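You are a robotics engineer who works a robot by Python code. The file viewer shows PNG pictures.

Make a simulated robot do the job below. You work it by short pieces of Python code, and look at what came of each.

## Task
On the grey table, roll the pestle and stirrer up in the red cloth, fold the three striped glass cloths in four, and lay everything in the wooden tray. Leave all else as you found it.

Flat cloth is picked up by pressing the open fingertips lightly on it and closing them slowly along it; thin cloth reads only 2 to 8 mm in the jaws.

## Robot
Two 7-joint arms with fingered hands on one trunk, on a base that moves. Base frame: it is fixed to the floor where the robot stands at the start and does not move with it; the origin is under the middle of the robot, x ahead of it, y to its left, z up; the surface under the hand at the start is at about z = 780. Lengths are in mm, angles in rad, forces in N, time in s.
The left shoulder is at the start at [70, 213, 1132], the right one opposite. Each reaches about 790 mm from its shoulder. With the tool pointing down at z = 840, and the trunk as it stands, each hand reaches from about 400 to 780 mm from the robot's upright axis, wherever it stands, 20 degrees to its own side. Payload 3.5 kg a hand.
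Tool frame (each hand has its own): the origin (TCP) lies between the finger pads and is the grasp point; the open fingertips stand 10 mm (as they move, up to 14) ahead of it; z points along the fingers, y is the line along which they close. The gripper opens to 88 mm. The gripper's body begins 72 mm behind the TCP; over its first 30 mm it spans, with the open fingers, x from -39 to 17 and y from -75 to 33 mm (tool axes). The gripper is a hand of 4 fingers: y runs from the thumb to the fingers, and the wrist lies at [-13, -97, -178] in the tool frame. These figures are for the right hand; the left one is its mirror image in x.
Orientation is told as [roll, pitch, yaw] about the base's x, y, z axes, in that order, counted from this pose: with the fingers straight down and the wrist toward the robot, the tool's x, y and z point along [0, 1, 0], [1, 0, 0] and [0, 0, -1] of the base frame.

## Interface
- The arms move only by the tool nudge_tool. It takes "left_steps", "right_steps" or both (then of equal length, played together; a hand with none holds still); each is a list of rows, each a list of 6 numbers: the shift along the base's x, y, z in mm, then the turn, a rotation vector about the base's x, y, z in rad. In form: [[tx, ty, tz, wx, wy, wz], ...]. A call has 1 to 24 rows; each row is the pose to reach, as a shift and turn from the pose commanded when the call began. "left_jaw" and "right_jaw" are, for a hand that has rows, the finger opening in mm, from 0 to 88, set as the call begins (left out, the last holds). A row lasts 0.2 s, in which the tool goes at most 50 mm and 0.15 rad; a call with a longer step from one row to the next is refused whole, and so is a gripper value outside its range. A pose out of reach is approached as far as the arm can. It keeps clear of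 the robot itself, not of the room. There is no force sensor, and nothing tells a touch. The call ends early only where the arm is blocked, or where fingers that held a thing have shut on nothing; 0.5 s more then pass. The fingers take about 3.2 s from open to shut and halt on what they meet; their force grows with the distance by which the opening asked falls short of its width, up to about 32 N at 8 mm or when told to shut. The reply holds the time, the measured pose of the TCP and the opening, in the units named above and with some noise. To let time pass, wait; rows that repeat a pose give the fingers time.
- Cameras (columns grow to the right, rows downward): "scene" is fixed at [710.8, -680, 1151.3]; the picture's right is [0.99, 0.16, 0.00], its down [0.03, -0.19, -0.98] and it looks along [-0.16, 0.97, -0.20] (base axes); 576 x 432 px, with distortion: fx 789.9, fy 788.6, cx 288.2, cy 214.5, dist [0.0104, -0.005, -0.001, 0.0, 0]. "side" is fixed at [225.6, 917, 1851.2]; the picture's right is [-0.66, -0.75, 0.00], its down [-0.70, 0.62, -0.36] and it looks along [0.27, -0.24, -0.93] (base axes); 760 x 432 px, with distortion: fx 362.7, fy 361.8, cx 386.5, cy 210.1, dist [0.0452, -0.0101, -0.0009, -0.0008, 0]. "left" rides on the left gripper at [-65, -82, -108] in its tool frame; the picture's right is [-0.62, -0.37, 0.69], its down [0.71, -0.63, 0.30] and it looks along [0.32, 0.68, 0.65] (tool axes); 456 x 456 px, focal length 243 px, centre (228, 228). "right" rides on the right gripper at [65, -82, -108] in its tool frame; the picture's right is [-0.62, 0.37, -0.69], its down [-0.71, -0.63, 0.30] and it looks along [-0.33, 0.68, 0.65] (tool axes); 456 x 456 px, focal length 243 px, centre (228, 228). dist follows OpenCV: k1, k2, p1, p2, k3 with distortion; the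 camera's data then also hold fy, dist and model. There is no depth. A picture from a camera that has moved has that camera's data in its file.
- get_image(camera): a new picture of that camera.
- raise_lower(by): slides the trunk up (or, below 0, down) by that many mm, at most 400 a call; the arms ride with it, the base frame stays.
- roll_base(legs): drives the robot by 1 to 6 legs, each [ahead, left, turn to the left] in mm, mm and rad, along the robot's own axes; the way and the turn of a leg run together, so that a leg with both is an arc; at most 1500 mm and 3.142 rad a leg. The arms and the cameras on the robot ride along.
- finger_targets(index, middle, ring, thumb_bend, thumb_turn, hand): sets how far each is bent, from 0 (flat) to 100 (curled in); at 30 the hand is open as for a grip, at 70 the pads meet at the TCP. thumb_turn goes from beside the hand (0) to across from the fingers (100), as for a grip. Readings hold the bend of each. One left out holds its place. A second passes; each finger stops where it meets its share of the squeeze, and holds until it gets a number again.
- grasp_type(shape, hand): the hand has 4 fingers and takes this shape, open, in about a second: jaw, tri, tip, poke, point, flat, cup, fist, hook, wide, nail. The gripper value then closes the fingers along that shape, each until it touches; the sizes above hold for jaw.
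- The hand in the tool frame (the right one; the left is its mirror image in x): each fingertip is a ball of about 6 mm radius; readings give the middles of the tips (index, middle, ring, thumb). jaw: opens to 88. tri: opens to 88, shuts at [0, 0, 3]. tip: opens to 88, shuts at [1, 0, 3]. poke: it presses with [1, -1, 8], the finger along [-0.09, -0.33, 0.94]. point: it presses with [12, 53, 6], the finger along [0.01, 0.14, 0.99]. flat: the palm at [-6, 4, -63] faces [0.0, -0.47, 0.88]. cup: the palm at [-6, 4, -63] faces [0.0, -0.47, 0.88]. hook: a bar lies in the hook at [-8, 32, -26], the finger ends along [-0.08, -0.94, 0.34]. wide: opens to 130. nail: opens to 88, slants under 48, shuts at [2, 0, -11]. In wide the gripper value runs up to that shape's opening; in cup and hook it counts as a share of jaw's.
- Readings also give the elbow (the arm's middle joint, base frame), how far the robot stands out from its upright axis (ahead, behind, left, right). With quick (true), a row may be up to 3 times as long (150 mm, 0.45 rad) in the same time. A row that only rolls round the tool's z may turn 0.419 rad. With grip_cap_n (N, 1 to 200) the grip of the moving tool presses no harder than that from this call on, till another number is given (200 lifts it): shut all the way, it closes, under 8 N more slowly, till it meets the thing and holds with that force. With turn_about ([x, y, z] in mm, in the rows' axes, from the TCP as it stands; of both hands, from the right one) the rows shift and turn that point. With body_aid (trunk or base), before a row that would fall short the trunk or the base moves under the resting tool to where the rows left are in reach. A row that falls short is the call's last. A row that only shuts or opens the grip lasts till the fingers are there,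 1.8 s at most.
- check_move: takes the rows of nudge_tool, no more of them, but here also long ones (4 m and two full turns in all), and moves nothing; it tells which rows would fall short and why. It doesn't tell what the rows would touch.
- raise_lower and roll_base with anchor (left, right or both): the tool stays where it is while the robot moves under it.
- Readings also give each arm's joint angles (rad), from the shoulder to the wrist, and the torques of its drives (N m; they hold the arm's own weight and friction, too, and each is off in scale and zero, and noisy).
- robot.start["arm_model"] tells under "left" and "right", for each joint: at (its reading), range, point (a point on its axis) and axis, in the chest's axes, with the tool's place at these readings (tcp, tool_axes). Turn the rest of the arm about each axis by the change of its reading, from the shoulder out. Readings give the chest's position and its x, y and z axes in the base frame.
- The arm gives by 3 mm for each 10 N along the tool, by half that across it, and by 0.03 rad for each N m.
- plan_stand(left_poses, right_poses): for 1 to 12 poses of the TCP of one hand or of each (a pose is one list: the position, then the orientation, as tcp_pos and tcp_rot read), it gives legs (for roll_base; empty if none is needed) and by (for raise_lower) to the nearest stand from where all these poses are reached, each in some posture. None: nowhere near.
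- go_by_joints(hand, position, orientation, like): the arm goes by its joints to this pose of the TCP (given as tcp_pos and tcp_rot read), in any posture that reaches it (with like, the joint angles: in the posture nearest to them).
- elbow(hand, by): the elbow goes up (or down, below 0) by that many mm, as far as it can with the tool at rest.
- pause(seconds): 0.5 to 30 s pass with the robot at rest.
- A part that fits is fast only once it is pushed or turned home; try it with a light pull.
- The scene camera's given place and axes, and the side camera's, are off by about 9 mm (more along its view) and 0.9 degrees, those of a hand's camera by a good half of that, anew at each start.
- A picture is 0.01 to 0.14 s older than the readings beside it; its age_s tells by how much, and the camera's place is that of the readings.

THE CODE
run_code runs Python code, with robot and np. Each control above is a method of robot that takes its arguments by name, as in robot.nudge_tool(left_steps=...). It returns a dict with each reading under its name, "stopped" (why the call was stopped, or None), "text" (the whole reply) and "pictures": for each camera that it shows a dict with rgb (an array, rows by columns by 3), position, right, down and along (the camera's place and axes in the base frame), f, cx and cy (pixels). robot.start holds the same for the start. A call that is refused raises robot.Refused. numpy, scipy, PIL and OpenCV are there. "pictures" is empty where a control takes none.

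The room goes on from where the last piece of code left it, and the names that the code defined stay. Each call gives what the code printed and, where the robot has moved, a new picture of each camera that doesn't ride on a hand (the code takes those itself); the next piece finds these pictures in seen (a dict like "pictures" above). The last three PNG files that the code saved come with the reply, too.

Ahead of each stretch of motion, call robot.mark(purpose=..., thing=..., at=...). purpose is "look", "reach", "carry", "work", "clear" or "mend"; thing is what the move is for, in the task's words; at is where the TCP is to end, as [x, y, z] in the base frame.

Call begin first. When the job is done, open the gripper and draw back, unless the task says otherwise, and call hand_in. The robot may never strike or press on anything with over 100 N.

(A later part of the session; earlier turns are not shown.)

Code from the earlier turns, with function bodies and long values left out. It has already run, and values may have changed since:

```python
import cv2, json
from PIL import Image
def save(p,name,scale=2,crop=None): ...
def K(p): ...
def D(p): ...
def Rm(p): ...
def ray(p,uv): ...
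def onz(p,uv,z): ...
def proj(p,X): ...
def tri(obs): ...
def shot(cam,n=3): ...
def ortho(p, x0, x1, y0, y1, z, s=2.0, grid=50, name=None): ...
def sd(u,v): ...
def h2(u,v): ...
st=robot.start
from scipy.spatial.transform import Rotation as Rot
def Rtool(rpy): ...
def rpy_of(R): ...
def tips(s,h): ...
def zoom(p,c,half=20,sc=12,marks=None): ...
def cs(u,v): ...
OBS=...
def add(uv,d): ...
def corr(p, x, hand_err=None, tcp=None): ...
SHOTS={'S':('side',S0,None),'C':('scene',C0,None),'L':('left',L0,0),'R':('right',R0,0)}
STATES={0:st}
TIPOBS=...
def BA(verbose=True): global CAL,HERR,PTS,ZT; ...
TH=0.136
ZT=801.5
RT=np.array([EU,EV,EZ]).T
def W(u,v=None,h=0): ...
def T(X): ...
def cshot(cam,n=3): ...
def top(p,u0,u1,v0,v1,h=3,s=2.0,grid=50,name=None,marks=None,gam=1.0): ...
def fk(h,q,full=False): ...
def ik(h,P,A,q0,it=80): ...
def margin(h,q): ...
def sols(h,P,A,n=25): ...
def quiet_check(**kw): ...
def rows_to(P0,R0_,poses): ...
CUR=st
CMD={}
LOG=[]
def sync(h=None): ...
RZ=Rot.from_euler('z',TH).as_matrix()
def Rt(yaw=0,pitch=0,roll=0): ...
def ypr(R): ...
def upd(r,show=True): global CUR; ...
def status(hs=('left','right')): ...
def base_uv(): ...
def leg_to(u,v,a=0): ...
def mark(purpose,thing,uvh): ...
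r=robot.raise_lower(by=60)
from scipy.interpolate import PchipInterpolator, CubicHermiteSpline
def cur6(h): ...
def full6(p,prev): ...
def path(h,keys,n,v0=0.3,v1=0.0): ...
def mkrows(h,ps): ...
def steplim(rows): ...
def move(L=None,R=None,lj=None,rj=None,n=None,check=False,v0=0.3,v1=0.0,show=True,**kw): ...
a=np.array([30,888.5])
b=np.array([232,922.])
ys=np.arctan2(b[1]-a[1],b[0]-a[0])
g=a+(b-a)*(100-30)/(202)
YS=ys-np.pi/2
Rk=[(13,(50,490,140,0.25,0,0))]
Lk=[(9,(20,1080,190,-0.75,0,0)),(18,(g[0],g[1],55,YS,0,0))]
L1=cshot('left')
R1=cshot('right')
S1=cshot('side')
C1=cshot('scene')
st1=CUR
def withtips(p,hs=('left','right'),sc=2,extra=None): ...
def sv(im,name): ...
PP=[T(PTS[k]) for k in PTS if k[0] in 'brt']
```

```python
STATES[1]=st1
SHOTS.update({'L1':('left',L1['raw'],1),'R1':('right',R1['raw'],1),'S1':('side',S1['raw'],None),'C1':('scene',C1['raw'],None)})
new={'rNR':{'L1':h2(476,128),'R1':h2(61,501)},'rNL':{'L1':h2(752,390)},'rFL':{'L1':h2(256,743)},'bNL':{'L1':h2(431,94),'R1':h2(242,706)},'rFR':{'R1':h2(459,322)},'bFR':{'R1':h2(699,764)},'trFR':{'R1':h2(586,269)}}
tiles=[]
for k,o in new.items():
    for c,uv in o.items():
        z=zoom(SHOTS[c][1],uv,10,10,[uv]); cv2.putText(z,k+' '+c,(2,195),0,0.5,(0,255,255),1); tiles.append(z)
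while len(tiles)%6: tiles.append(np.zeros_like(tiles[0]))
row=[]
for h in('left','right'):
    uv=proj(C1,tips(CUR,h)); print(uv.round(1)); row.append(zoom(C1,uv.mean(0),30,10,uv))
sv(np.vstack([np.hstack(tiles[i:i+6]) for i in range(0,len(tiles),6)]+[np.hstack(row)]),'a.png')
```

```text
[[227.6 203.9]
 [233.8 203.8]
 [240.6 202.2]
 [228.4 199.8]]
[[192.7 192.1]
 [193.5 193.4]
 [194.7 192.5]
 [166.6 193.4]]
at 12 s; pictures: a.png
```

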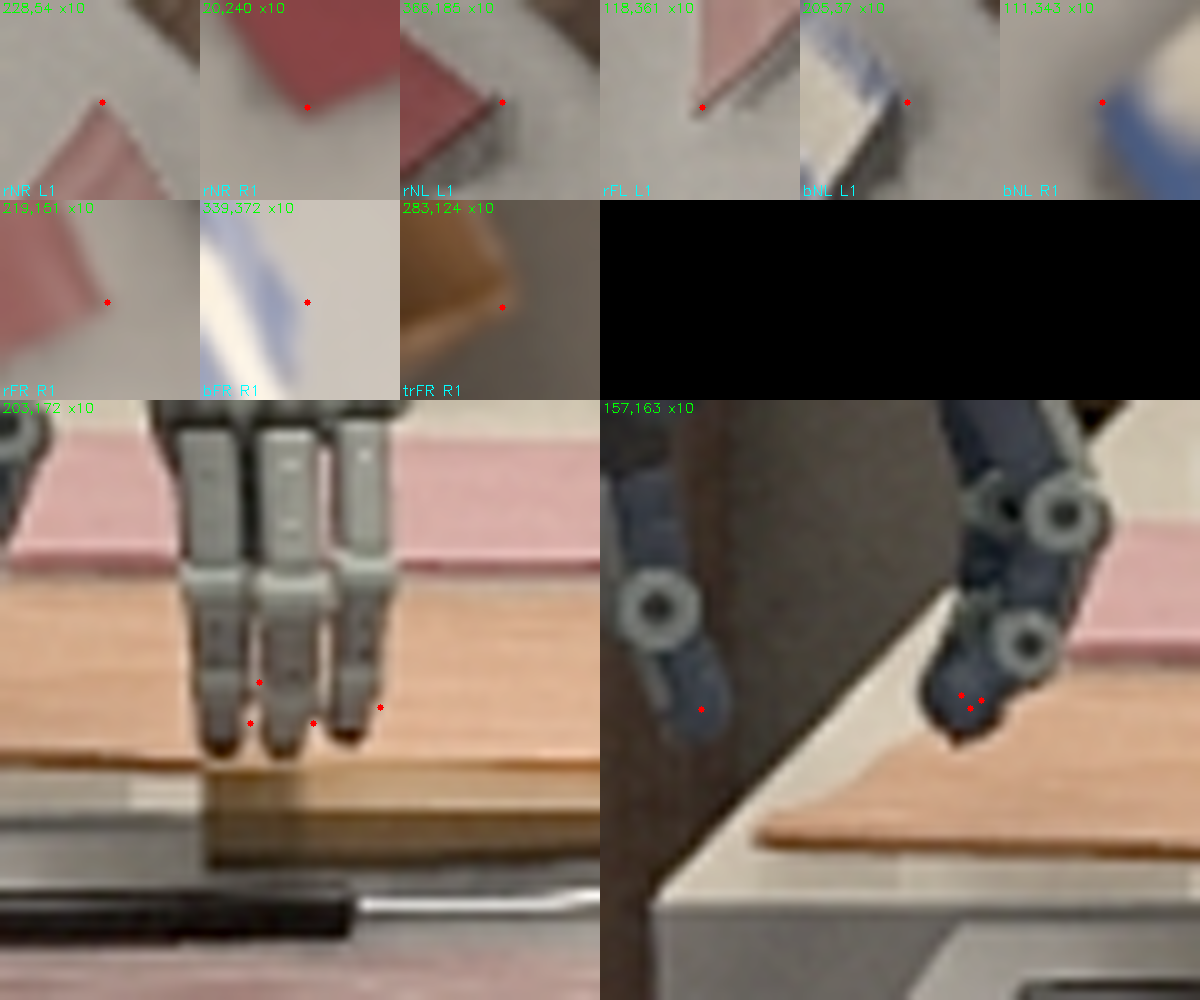

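```python
new['rNR']['R1']=add(new['rNR']['R1'],(0,1.5)); new['rNL']['L1']=add(new['rNL']['L1'],(0,-.3)); new['rFL']['L1']=add(new['rFL']['L1'],(-.8,1.2)); new['bNL']['L1']=add(new['bNL']['L1'],(-1,-.7)); new['trFR']['R1']=add(new['trFR']['R1'],(1.5,-1)); new['bFR']['R1']=add(new['bFR']['R1'],(0,1))
for k,o in new.items(): OBS[k].update(o)
def zz(u0,v0,x,y,s=10): return (u0+x/s-.5,v0+y/s-.5)
TIPOBS+=[('C1',1,'left',0,zz(203,172,221,731-400),.7),('C1',1,'left',1,zz(203,172,283,733-400),.7),('C1',1,'left',2,zz(203,172,347,719-400),.7),('C1',1,'right',3,zz(157,163,100,712-400),.7),
('L1',1,'left',0,h2(467,502),1),('L1',1,'left',1,h2(441,529),1),('L1',1,'left',2,h2(408,554),1),('R1',1,'right',0,h2(455,493),1),('R1',1,'right',1,h2(481,522),1),('R1',1,'right',2,h2(512,543),1)]
ZT0=ZT; BA(); ZTnew=ZT; ZT=ZT0
for k in ['tNR','tNL','tFR','rNR','rNL','rFR','rFL','bNL','bNR','bFL','bFR','trNR','trFR','trNL','trFL']: print(k,T(PTS[k]).round(1))
```

```text
tip L left 3 [ 0.5 -3.3]
tip R right 3 [ 1.  -3.3]
cost 31.744883375303573 zt 802.0509170109851 +- 1.331425589364077
side [-0.6775  1.1227 -1.4033 -0.008   0.0003 -0.0036]
scene [-2.5954  3.7357  7.1514 -0.0166 -0.014   0.0002]
left [-3.1107 -4.4047  2.0176 -0.0079 -0.0043 -0.0013]
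right [-0.2943 -0.2358 -0.5118 -0.0024  0.0033 -0.0042]
(0, 'left') [ 1.196 -1.048  0.105  0.     0.003 -0.003]
(0, 'right') [ 1.632  0.537  1.399 -0.    -0.001 -0.001]
(1, 'left') [-2.193 -1.842 -0.869 -0.003  0.002 -0.002]
(1, 'right') [-0.233  2.017  0.037  0.002  0.002  0.002]
bNL [301.1 588.1 808.3]
bFL [578.9 633.2 805.3]
bFR [634.  254.7 805.4]
bNR [356.6 211.4 806.4]
tFR [935.6 210.9 802. ]
tNR [344.3 132.  801.9]
tNL [ 205.5 1156.1  802. ]
rNR [278.3 700.2 804.4]
rNL [232.6 997.3 804.9]
rFR [596.6 744.7 806. ]
rFL [ 550.9 1041.5  805.5]
pFL [892.4 147.  785.9]
pNL [641.1 126.  788.3]
wFL [602.8 116.5 785.4]
trFR [841.6 767.8 849.1]
trNR [647.9 742.8 848.5]
trNL [ 589.3 1188.7  849.4]
trFL [ 782.6 1218.1  849.4]
gFL [938.  179.  780.9]
tNR [1.  0.3 0.4]
tNL [   2.4 1033.8    0.5]
tFR [597.5  -1.7   0.5]
rNR [ 12.6 572.1   2.9]
rNL [  7.6 872.8   3.4]
rFR [334.1 573.1   4.5]
rFL [329.1 873.3   4. ]
bNL [ 20.  458.    6.8]
bNR [24.  77.3  4.9]
bFL [301.4 465.    3.8]
bFR [304.7  82.5   3.9]
trNR [384.7 564.3  47. ]
trFR [579.9 562.8  47.6]
trNL [ 387.1 1014.    47.9]
trFL [ 582.6 1016.9   47.9]
at 12 s; pictures: none, as the robot has not moved
```

```python
L1=corr(L1['raw'],CAL['left'])
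e0=T(onz(L1,h2(699,472),ZT+10)); e1=T(onz(L1,h2(358,790),ZT+9)); print(e0,e1)
sv(top(L1,0,260,860,1000,10,4,grid=20,gam=.7),'a.png')
```

```text
[ 37.90570508 890.57896502  10.        ] [232.81332842 925.02270384   9.        ]
at 12 s; pictures: a.png
```

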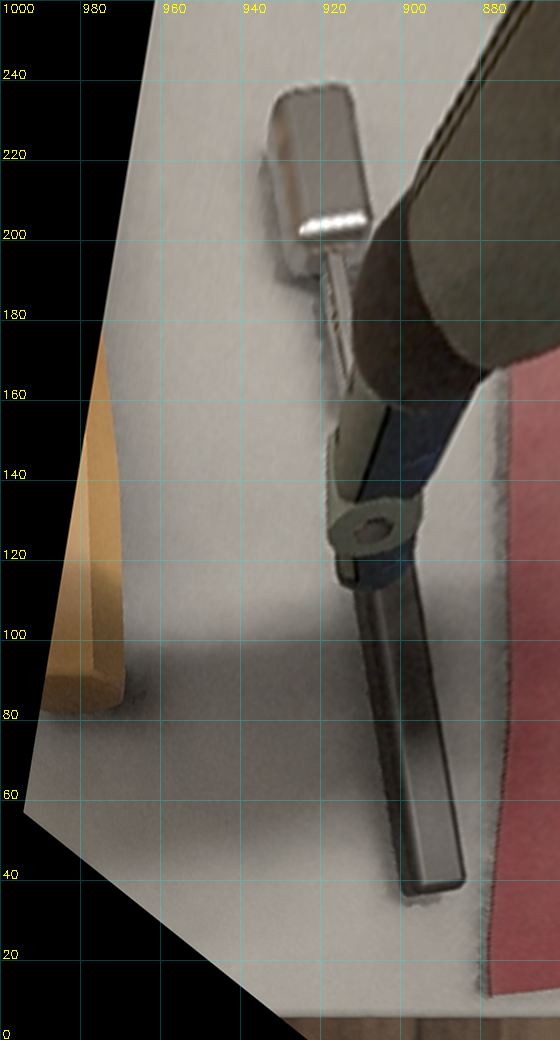

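```python
move([(3,(108,903.5,30)),(7,(108,903.5,10.5))])
def hold(hs,n,lj=None,rj=None,**kw):
    return move(L=[(n,())] if 'l' in hs else None,R=[(n,())] if 'r' in hs else None,lj=lj,rj=rj,**kw)
hold('l',1,lj=7,grip_cap_n=20)
print(CUR['left_fingertips'],CUR['left_bend'])
sv(withtips(cshot('left',2),['left'],2),'a.png')
```

```text
t13.5 L uvh [106.9 902.9  11.6] err [-1.1 -0.6  1.1] ypr [-1.41 -0.   -0.01] open 36.1 q [ 1.82  0.   -0.42  1.55 -1.06 -0.08 -1.25] tiph [ 8.4  8.5 11.6  9.7]
t15.0 L uvh [106.9 903.   11.7] err [-1.1 -0.5  1.2] ypr [-1.41 -0.   -0.01] open 9.8 q [ 1.82  0.   -0.42  1.55 -1.06 -0.08 -1.25] tiph [ 9.   8.1 12.3  9.9]
[[-6.0, 10.0, 2.8], [8.5, 10.1, 3.6], [23.1, 6.3, -0.7], [-1.1, -11.8, 1.8]] [66.0, 66.0, 70.0, 64.0, 100.0]
at 15 s; pictures: scene, side, a.png
```

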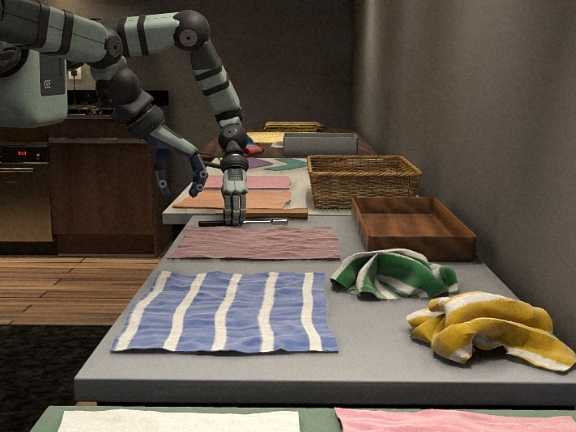

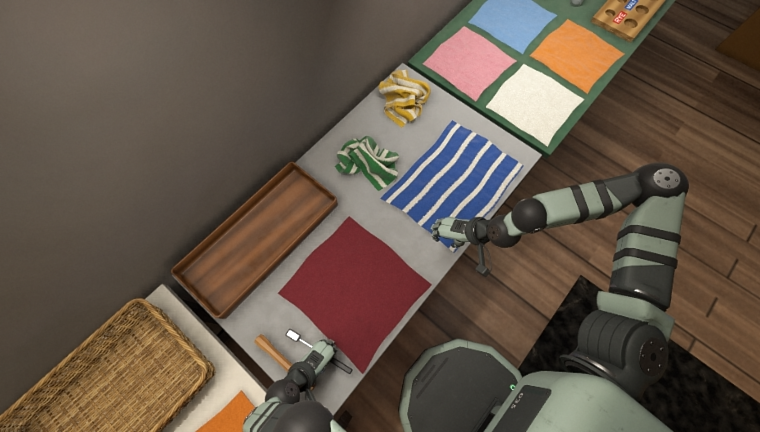

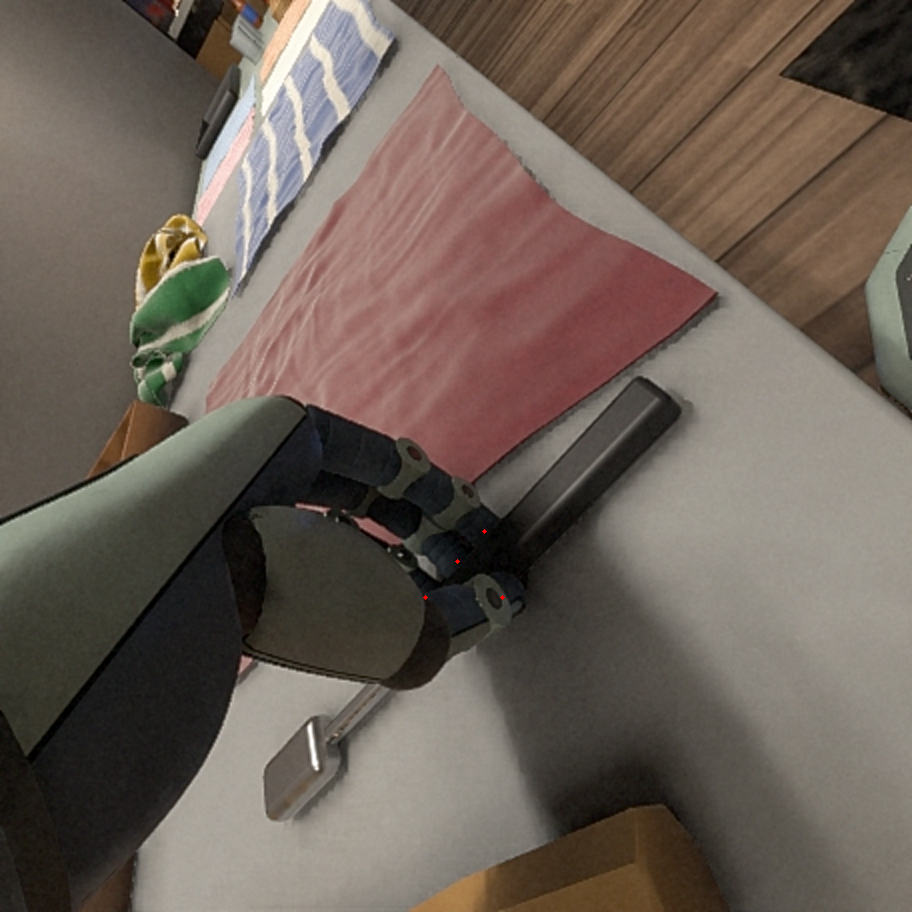

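```python
mark('carry','stirrer',(108,691,14))
Lk=[(4,(108,900,36,YS+0.03)),(11,(108,790,55,-0.7)),(18,(108,691,32,0))]
move(Lk,check=True)
move(Lk)
L2=cshot('left',2);S2=cshot('side',2)
sv(withtips(L2,['left'],2),'a.png')
sv(np.hstack([top(L2,-20,240,560,900,27,2.2),top(S2,-20,240,560,900,27,2.2)]),'b.png')
```

```text
[(np.float64(20.5), np.float64(0.133))] every row is in reach
t19.0 L uvh [107.2 688.8  33.6] err [-0.8 -2.2  1.6] ypr [-0. -0.  0.] open 9.2 q [ 1.87 -0.3   0.74  1.66  0.9   0.4   0.43] tiph [31.1 30.9 34.4 31.9]
at 19 s; pictures: scene, side, a.png, b.png
```

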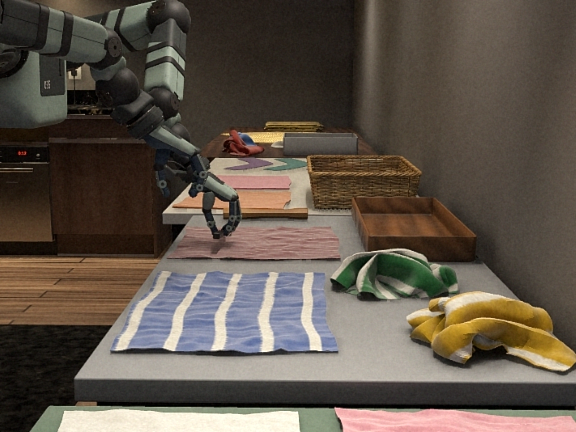

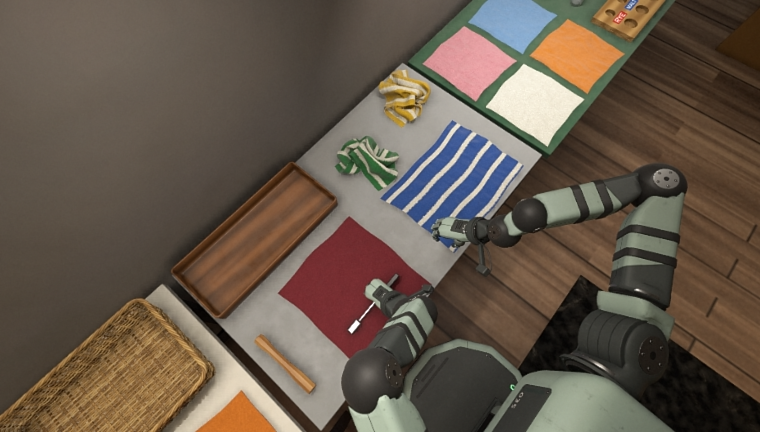

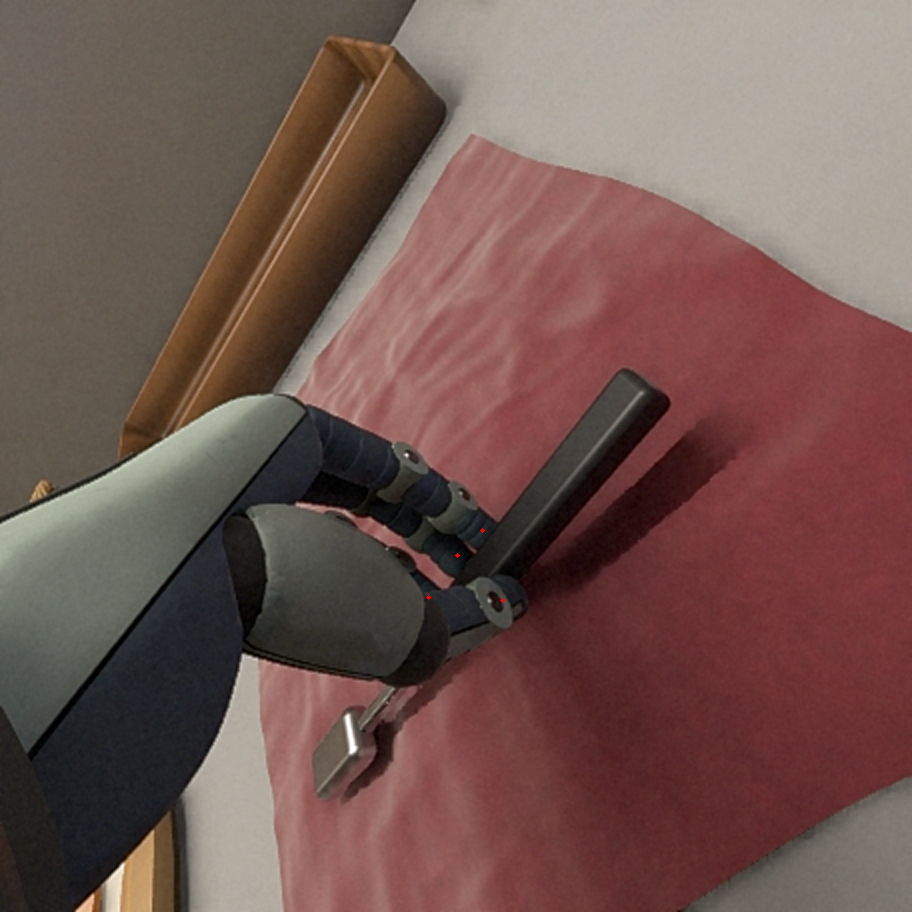

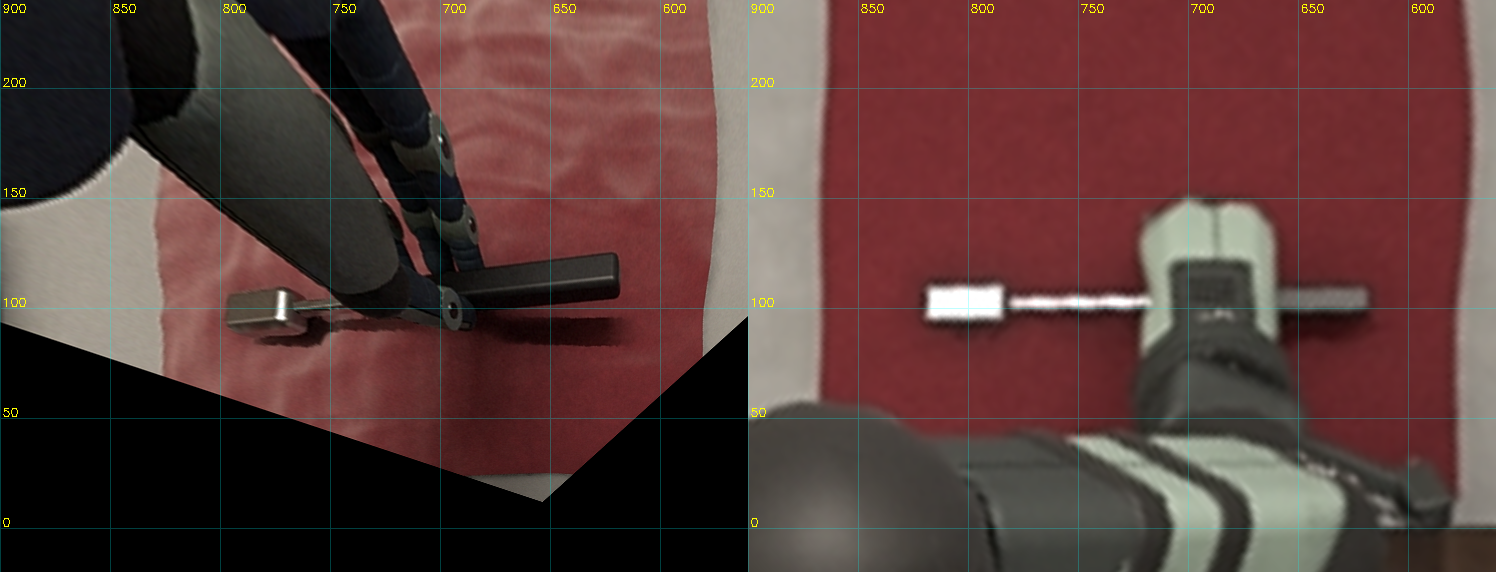

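```python
move([(5,(109,694,13.5))],show=False)
mark('clear','stirrer',(109,694,40))
hold('l',1,lj=22)
mark('reach','pestle',(183,987,17))
YP=0.033-np.pi/2
move([(2,(109,694,28,0))],v1=1,show=False)
Lk=[(3,(115,715,60,-0.12)),(9,(150,860,80,-0.8)),(17,(183,988,62,YP))]
move(Lk,lj=50,v0=.8)
L3=cshot('left',2);S3=cshot('side',2)
sv(np.hstack([top(L3,40,320,920,1050,14,3,gam=.7),top(S3,-20,260,560,1050,10,3)]),'b.png')
```

```text
t22.2 L uvh [106.  693.3  14.5] err [-3.  -0.7  1. ] ypr [-0. -0.  0.] open 20.2 q [ 1.75 -0.23  0.81  1.61  0.97  0.49  0.34] tiph [10.7 11.6 14.4 12.2]
t26.8 L uvh [178.9 988.4  63.4] err [-4.1  0.4  1.4] ypr [-1.54 -0.   -0.01] open 47.9 q [ 1.88  0.56  0.23  1.22 -0.35 -0.84 -1.7 ] tiph [60.3 60.3 63.  61.1]
at 27 s; pictures: scene, side, b.png
```

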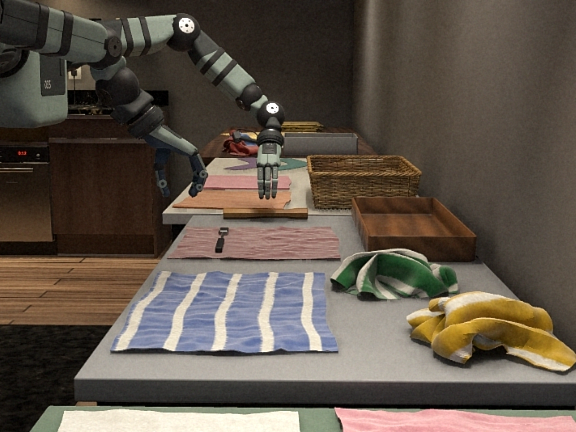

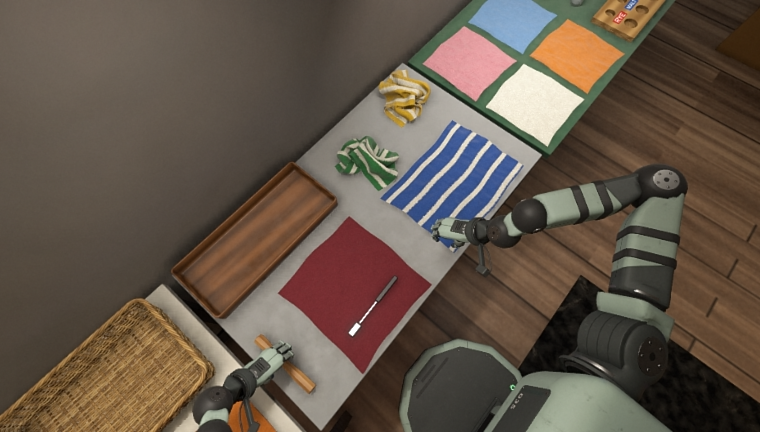

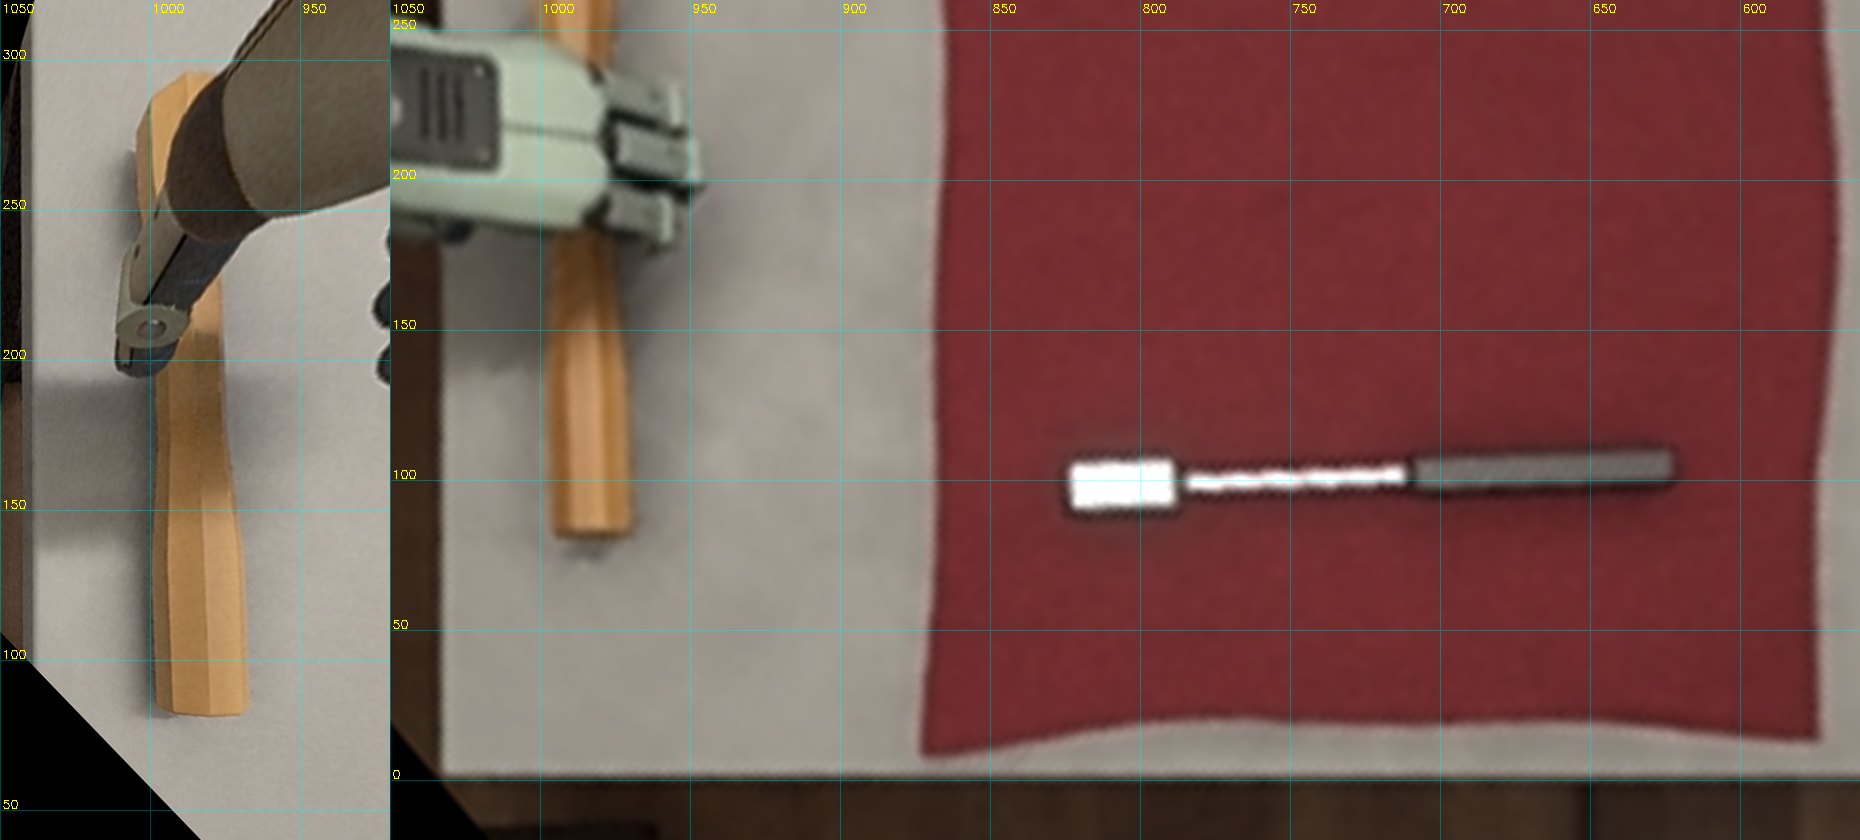

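```python
sync('left')
move([(7,(185,987,16.5))],show=False)
hold('l',1,lj=12,grip_cap_n=20)
print(CUR['left_fingertips'])
mark('carry','pestle',(136,722,20))
sync('left')
Lk=[(4,(183,980,42,YP+0.04)),(11,(160,850,62,-0.78)),(19,(137,722,42,0))]
move(Lk)
L4=cshot('left',2);S4=cshot('side',2)
sv(withtips(L4,['left'],2),'a.png')
sv(top(S4,-20,240,560,900,25,3),'b.png')
```

```text
t30.8 L uvh [186.2 986.6  16.2] err [ 1.2 -0.4 -0.3] ypr [-1.54 -0.   -0.  ] open 17.4 q [ 1.7   0.53  0.3   1.05 -0.38 -0.85 -1.7 ] tiph [13.3 13.4 15.5 14.2]
[[-4.6, 15.6, 3.0], [9.9, 14.3, 2.8], [22.8, 13.7, 0.7], [-1.5, -13.2, 2.0]]
t35.0 L uvh [137.9 719.4  42.6] err [ 0.9 -2.6  0.6] ypr [-0. -0.  0.] open 16.5 q [ 1.81 -0.09  0.86  1.64  0.94  0.47  0.19] tiph [39.4 39.7 41.4 40.5]
at 35 s; pictures: scene, side, a.png, b.png
```

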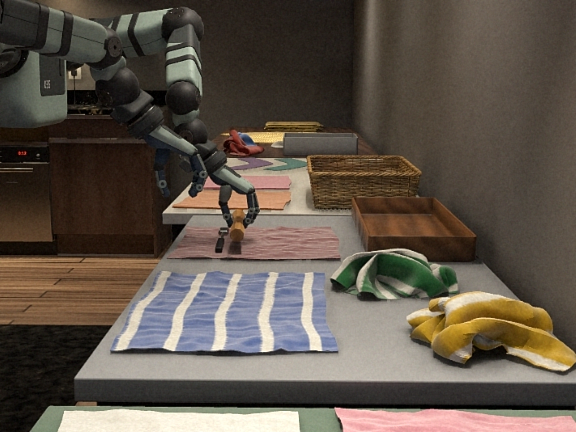

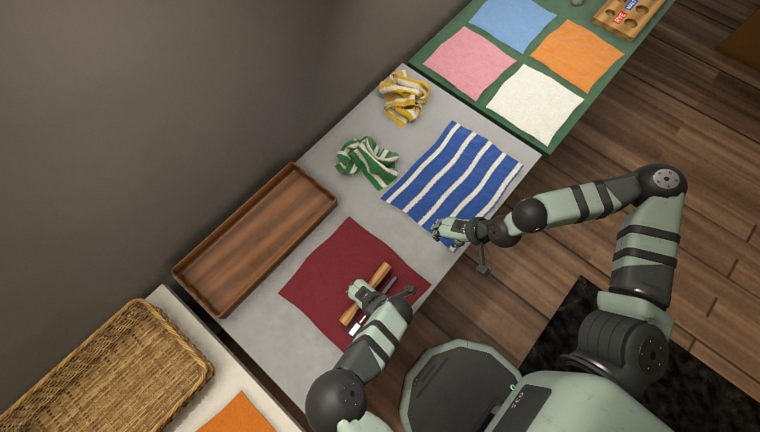

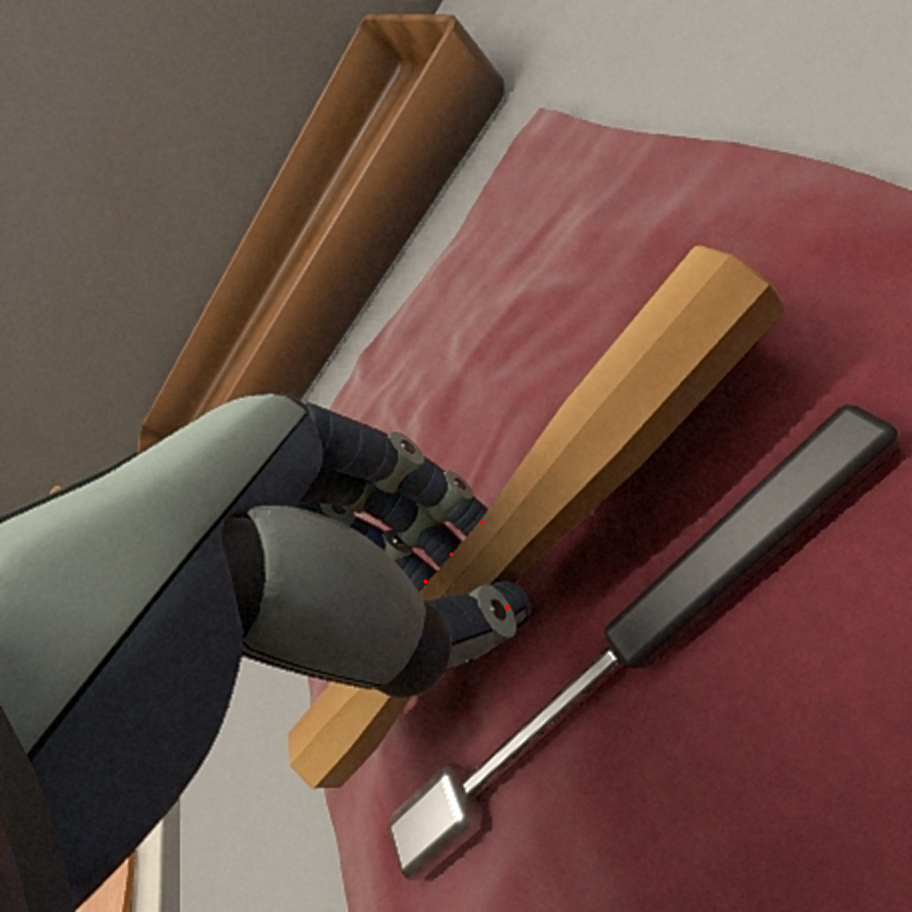

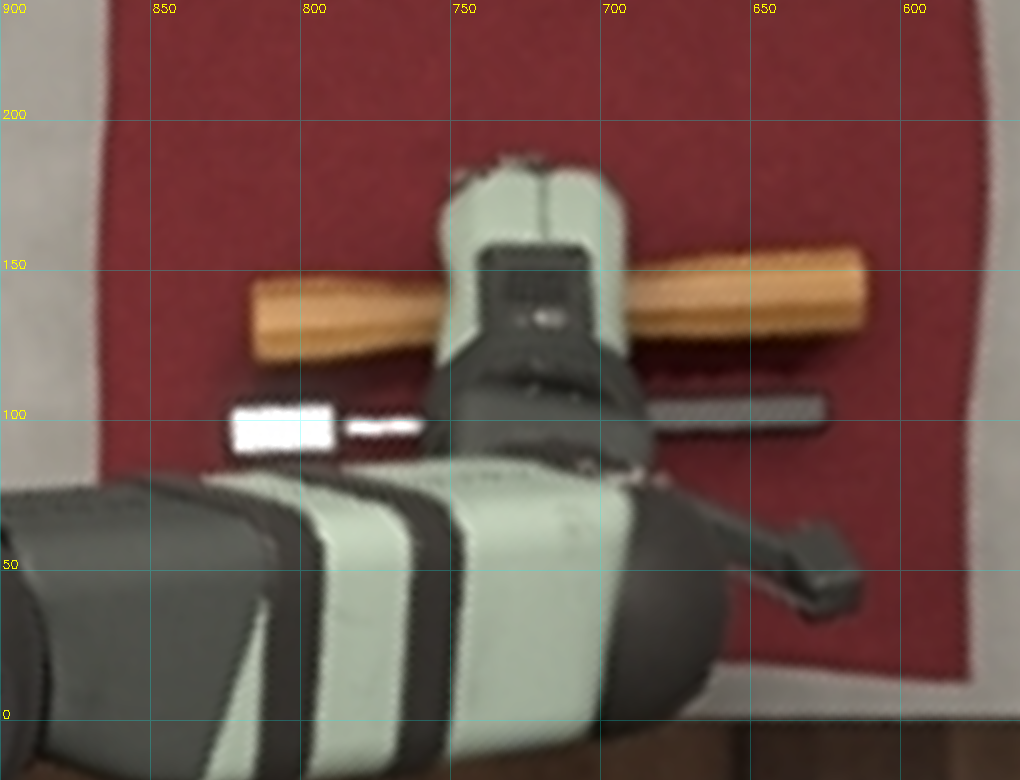

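```python
sync('left')
move([(7,(130,727,19,-0.04))])
mark('clear','pestle',(130,727,50))
hold('l',1,lj=29,show=False)
sync()
mark('reach','red cloth',(50,822,9))
move([(3,(130,727,45,-0.04))],v1=1,show=False)
Lk=[(3,(118,742,62,-0.05)),(11,(51,820,32,-0.1,-0.02))]
Rk=[(11,(50,622,32,0.1,-0.02))]
move(Lk,Rk,lj=40,rj=40,v0=.6)
L5=cshot('left',2);R5=cshot('right',2);S5=cshot('side',2)
sv(np.hstack([withtips(L5,['left'],2),withtips(R5,['right'],2)]),'a.png')
sv(np.vstack([np.hstack([top(L5,-20,180,720,900,3,3,grid=20,gam=.7),top(R5,-20,180,540,720,3,3,grid=20,gam=.7)]),top(S5,-20,180,540,900,10,3)]),'b.png')
```

```text
t37.3 L uvh [129.1 728.5  19.1] err [-0.9  1.5  0.1] ypr [-0.04 -0.    0.  ] open 16.5 q [ 1.76 -0.08  0.8   1.66  0.88  0.53  0.16] tiph [15.8 16.1 17.8 17.1]
t43.3 L uvh [ 51.2 819.5  31.8] err [ 0.2 -0.5 -0.2] ypr [-0.1  -0.02 -0.  ] open 38.9 q [1.85 0.14 0.71 2.17 0.9  0.84 0.27] tiph [28.7 29.3 31.9 29.1]
t43.3 R uvh [ 48.1 622.6  32.5] err [-1.9  0.6  0.5] ypr [ 0.11 -0.01  0.01] open 38.9 q [ 1.64  0.53  0.98  2.19  0.91  0.93 -0.24] tiph [30.5 29.7 32.7 30.4]
at 43 s; pictures: scene, side, a.png, b.png
```

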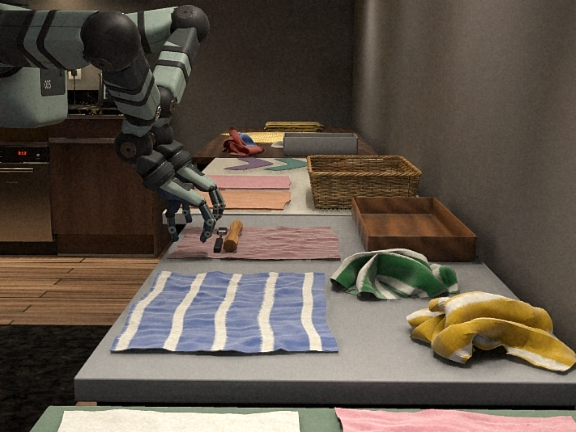

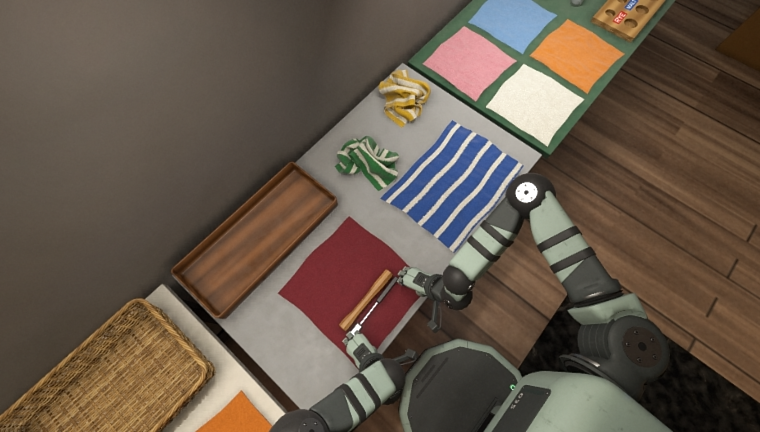

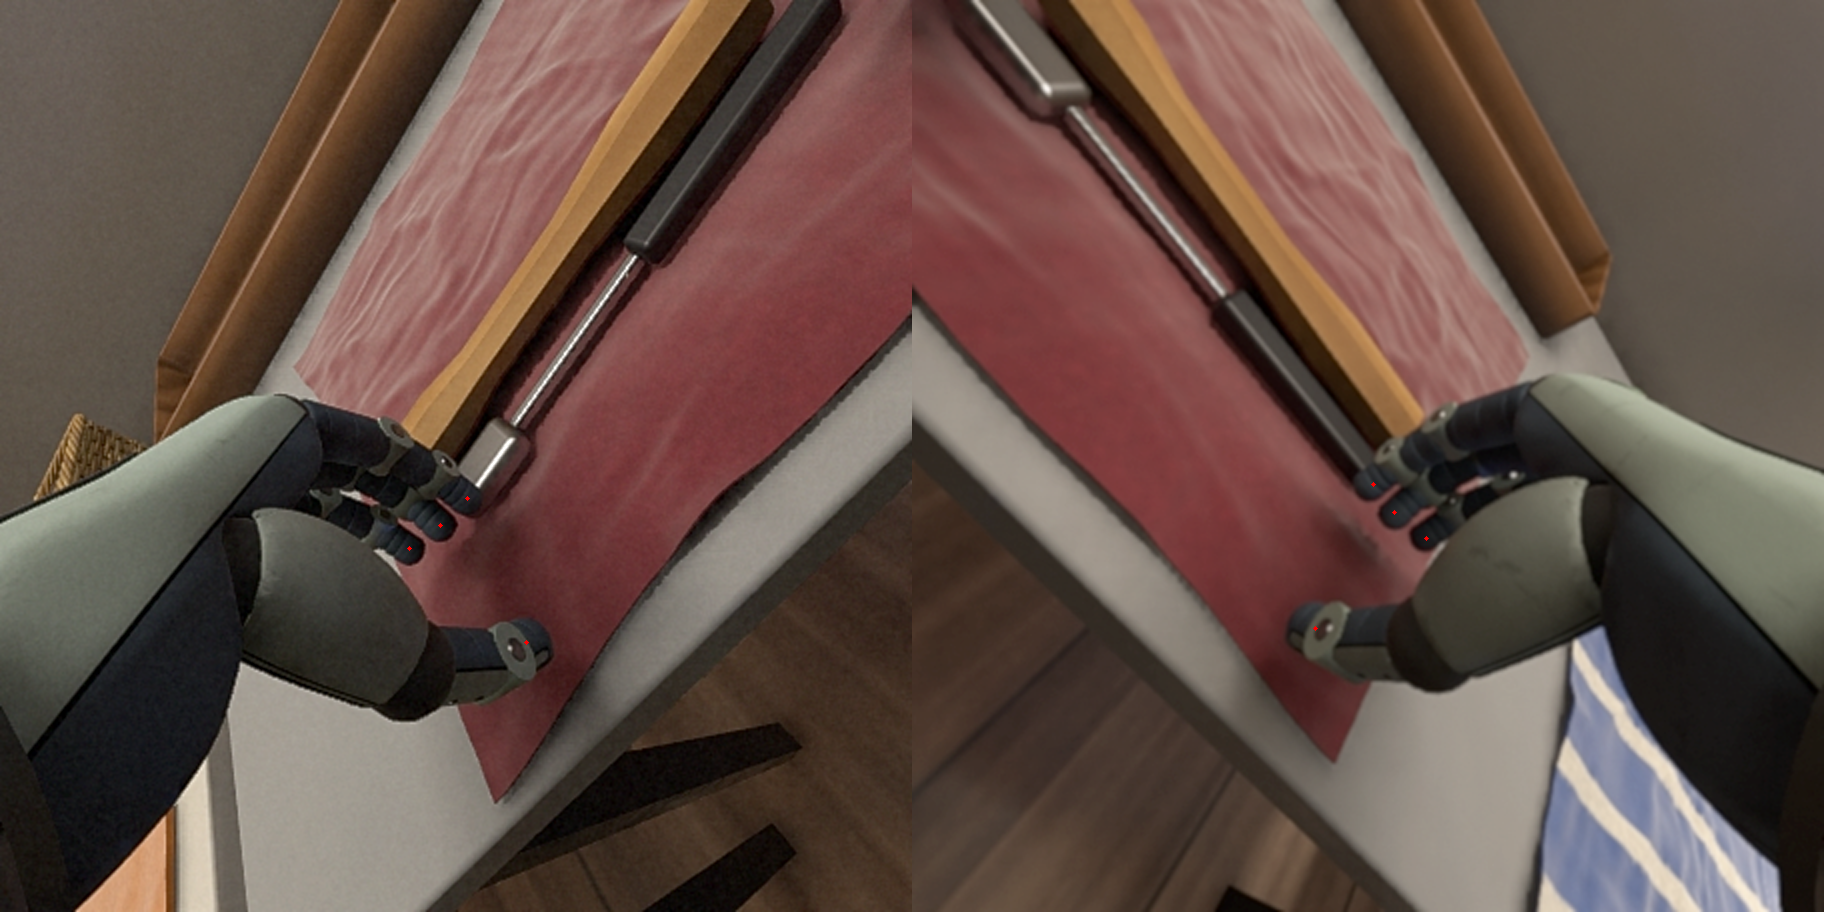

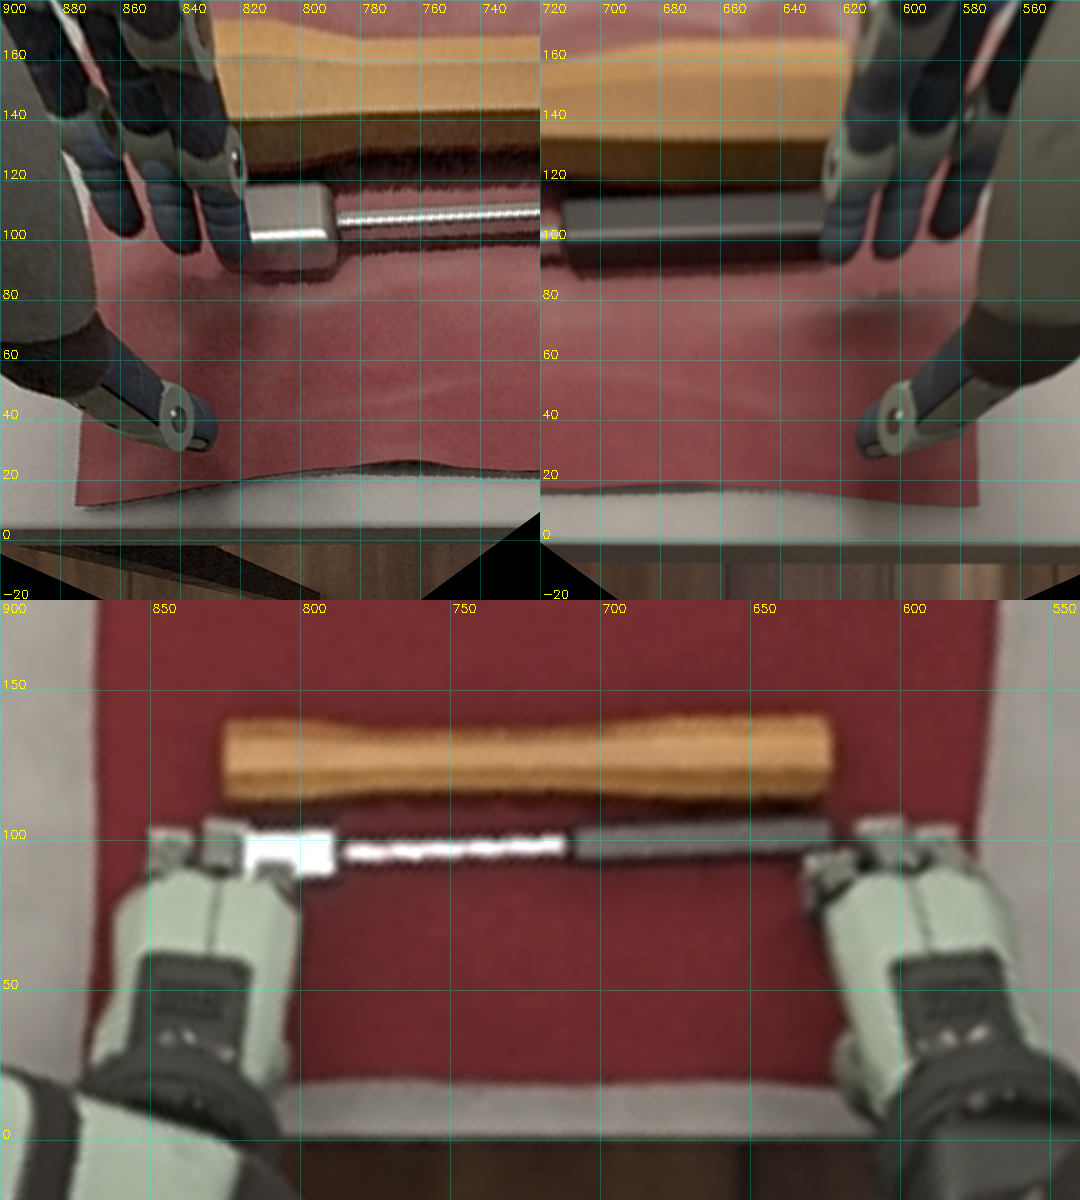

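```python
def force(h,a,b):
    q=np.array(b[h+'_joint angles']); p,A,pts,axs=fk(h,q,True); J=np.cross(axs,p-pts).T/1000
    dt=np.array(b[h+'_joint torques'])-np.array(a[h+'_joint torques'])
    w=np.array([1,1,1.5,1.5,4,4,6.]); F=np.linalg.lstsq((J*w).T,-dt*w,rcond=None)[0]
    return (np.array(b['chest axes']).T@F@RT).round(1),dt.round(2)
sync(); pre=CUR
move([(6,(53,820,8.5))],[(6,(47,622,8.5))])
for h in('left','right'): print(force(h,pre,CUR),CUR[h+'_fingertips'])
L6=cshot('left',2);R6=cshot('right',2)
sv(np.hstack([withtips(L6,['left'],4)[800:1500,700:1400],withtips(R6,['right'],4)[800:1500,430:1130]]),'a.png')
```

```text
t45.0 L uvh [ 53.1 819.8  12.1] err [ 0.1 -0.2  3.6] ypr [-0.1  -0.03 -0.  ] open 39.8 q [1.79 0.14 0.68 2.11 0.85 0.88 0.22] tiph [ 9.3 10.4 12.5  8.4]
t45.0 R uvh [ 46.8 621.9   9.3] err [-0.2 -0.1  0.8] ypr [ 0.11 -0.02  0.01] open 39.2 q [ 1.59  0.53  0.93  2.13  0.78  0.96 -0.35] tiph [7.4 6.6 9.7 7.6]
(array([-1.8,  0.2, 11.2]), array([-2.76, -0.7 , -2.17, -0.17, -0.14, -0.78, -0.04])) [[-5.1, 25.9, 3.5], [10.6, 26.6, 2.4], [23.3, 27.4, 0.3], [-0.2, -27.2, 2.9]]
(array([-0.9, -0.1,  4.3]), array([-0.62,  0.6 , -0.8 , -0.64,  0.1 , -0.42, -0.11])) [[4.7, 26.7, 2.4], [-8.6, 26.0, 3.1], [-23.6, 26.2, -0.1], [0.2, -26.9, 1.3]]
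at 45 s; pictures: scene, side, a.png
```

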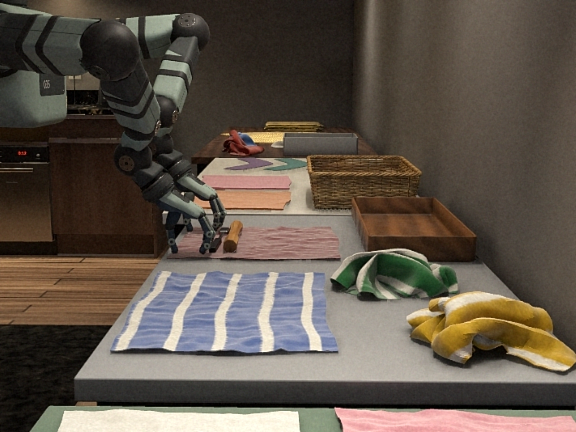

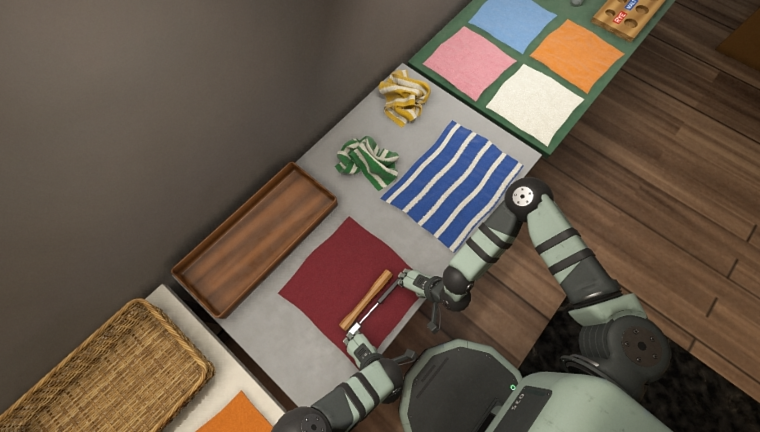

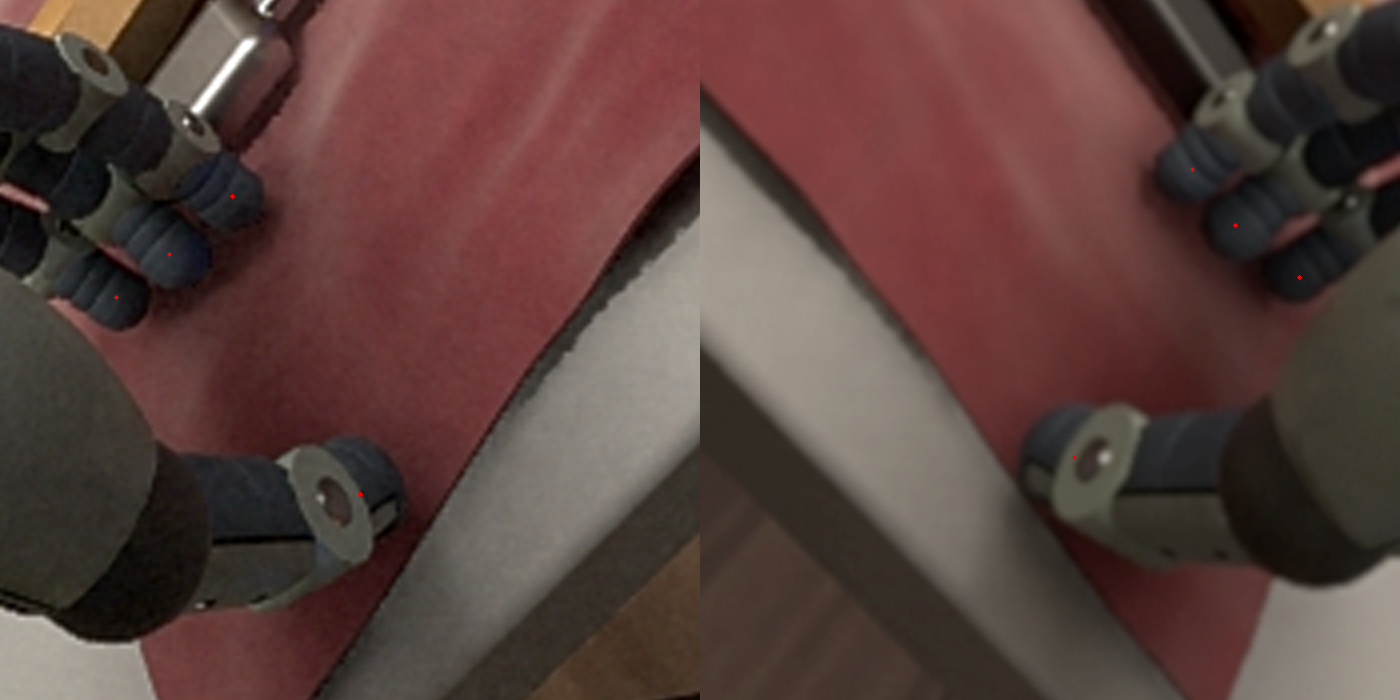

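```python
mark('work','red cloth',(175,820,20))
move([(1,(54,820,10.2)),(8,(70,818.5,10.2))],[(1,(48,622,7.5)),(8,(64,623.5,7.5))],lj=0,rj=0,n=10,v0=1,grip_cap_n=25)
for h in('left','right'): print(force(h,pre,CUR),CUR[h+'_fingertips'])
def hands(name='a.png',sc=3,box=(130,150,400,420),hs=('left','right')):
    global HL,HR
    out=[]
    for h in hs:
        p=cshot(h,2)
        if h=='left': HL=p
        else: HR=p
        im=withtips(p,[h],sc); x0,y0,x1,y1=box
        if h=='right': x0,x1=456-x1,456-x0
        out.append(im[int(y0*sc):int(y1*sc),int(x0*sc):int(x1*sc)])
    sv(np.hstack(out),name)
hands()
```

```text
t47.6 L uvh [ 70.4 818.8  10.5] err [0.4 0.3 0.3] ypr [-0.1  -0.02 -0.  ] open 0.0 q [1.8  0.16 0.67 2.06 0.76 0.83 0.12] tiph [8.1 8.  9.9 9.8]
t47.6 R uvh [ 65.  623.9   9.4] err [1.  0.4 1.9] ypr [ 0.11 -0.02  0.01] open 0.0 q [ 1.6   0.52  0.93  2.08  0.74  0.91 -0.39] tiph [6.  7.3 7.8 6.4]
(array([-0.2,  0.4,  0.3]), array([ 0.58, -0.22, -0.24, -0.03, -0.17, -0.04,  0.04])) [[-5.0, -2.3, 2.4], [8.3, 3.3, 2.6], [23.3, -1.4, 0.5], [1.1, 3.5, 0.8]]
(array([-1.1,  0.4,  5.1]), array([-1.01,  0.67, -1.45, -0.63,  0.22, -0.3 , -0.11])) [[6.2, -0.1, 3.4], [-9.4, 0.8, 2.1], [-22.4, -1.2, 1.5], [-2.0, -7.0, 2.9]]
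at 50 s; pictures: scene, side, a.png
```

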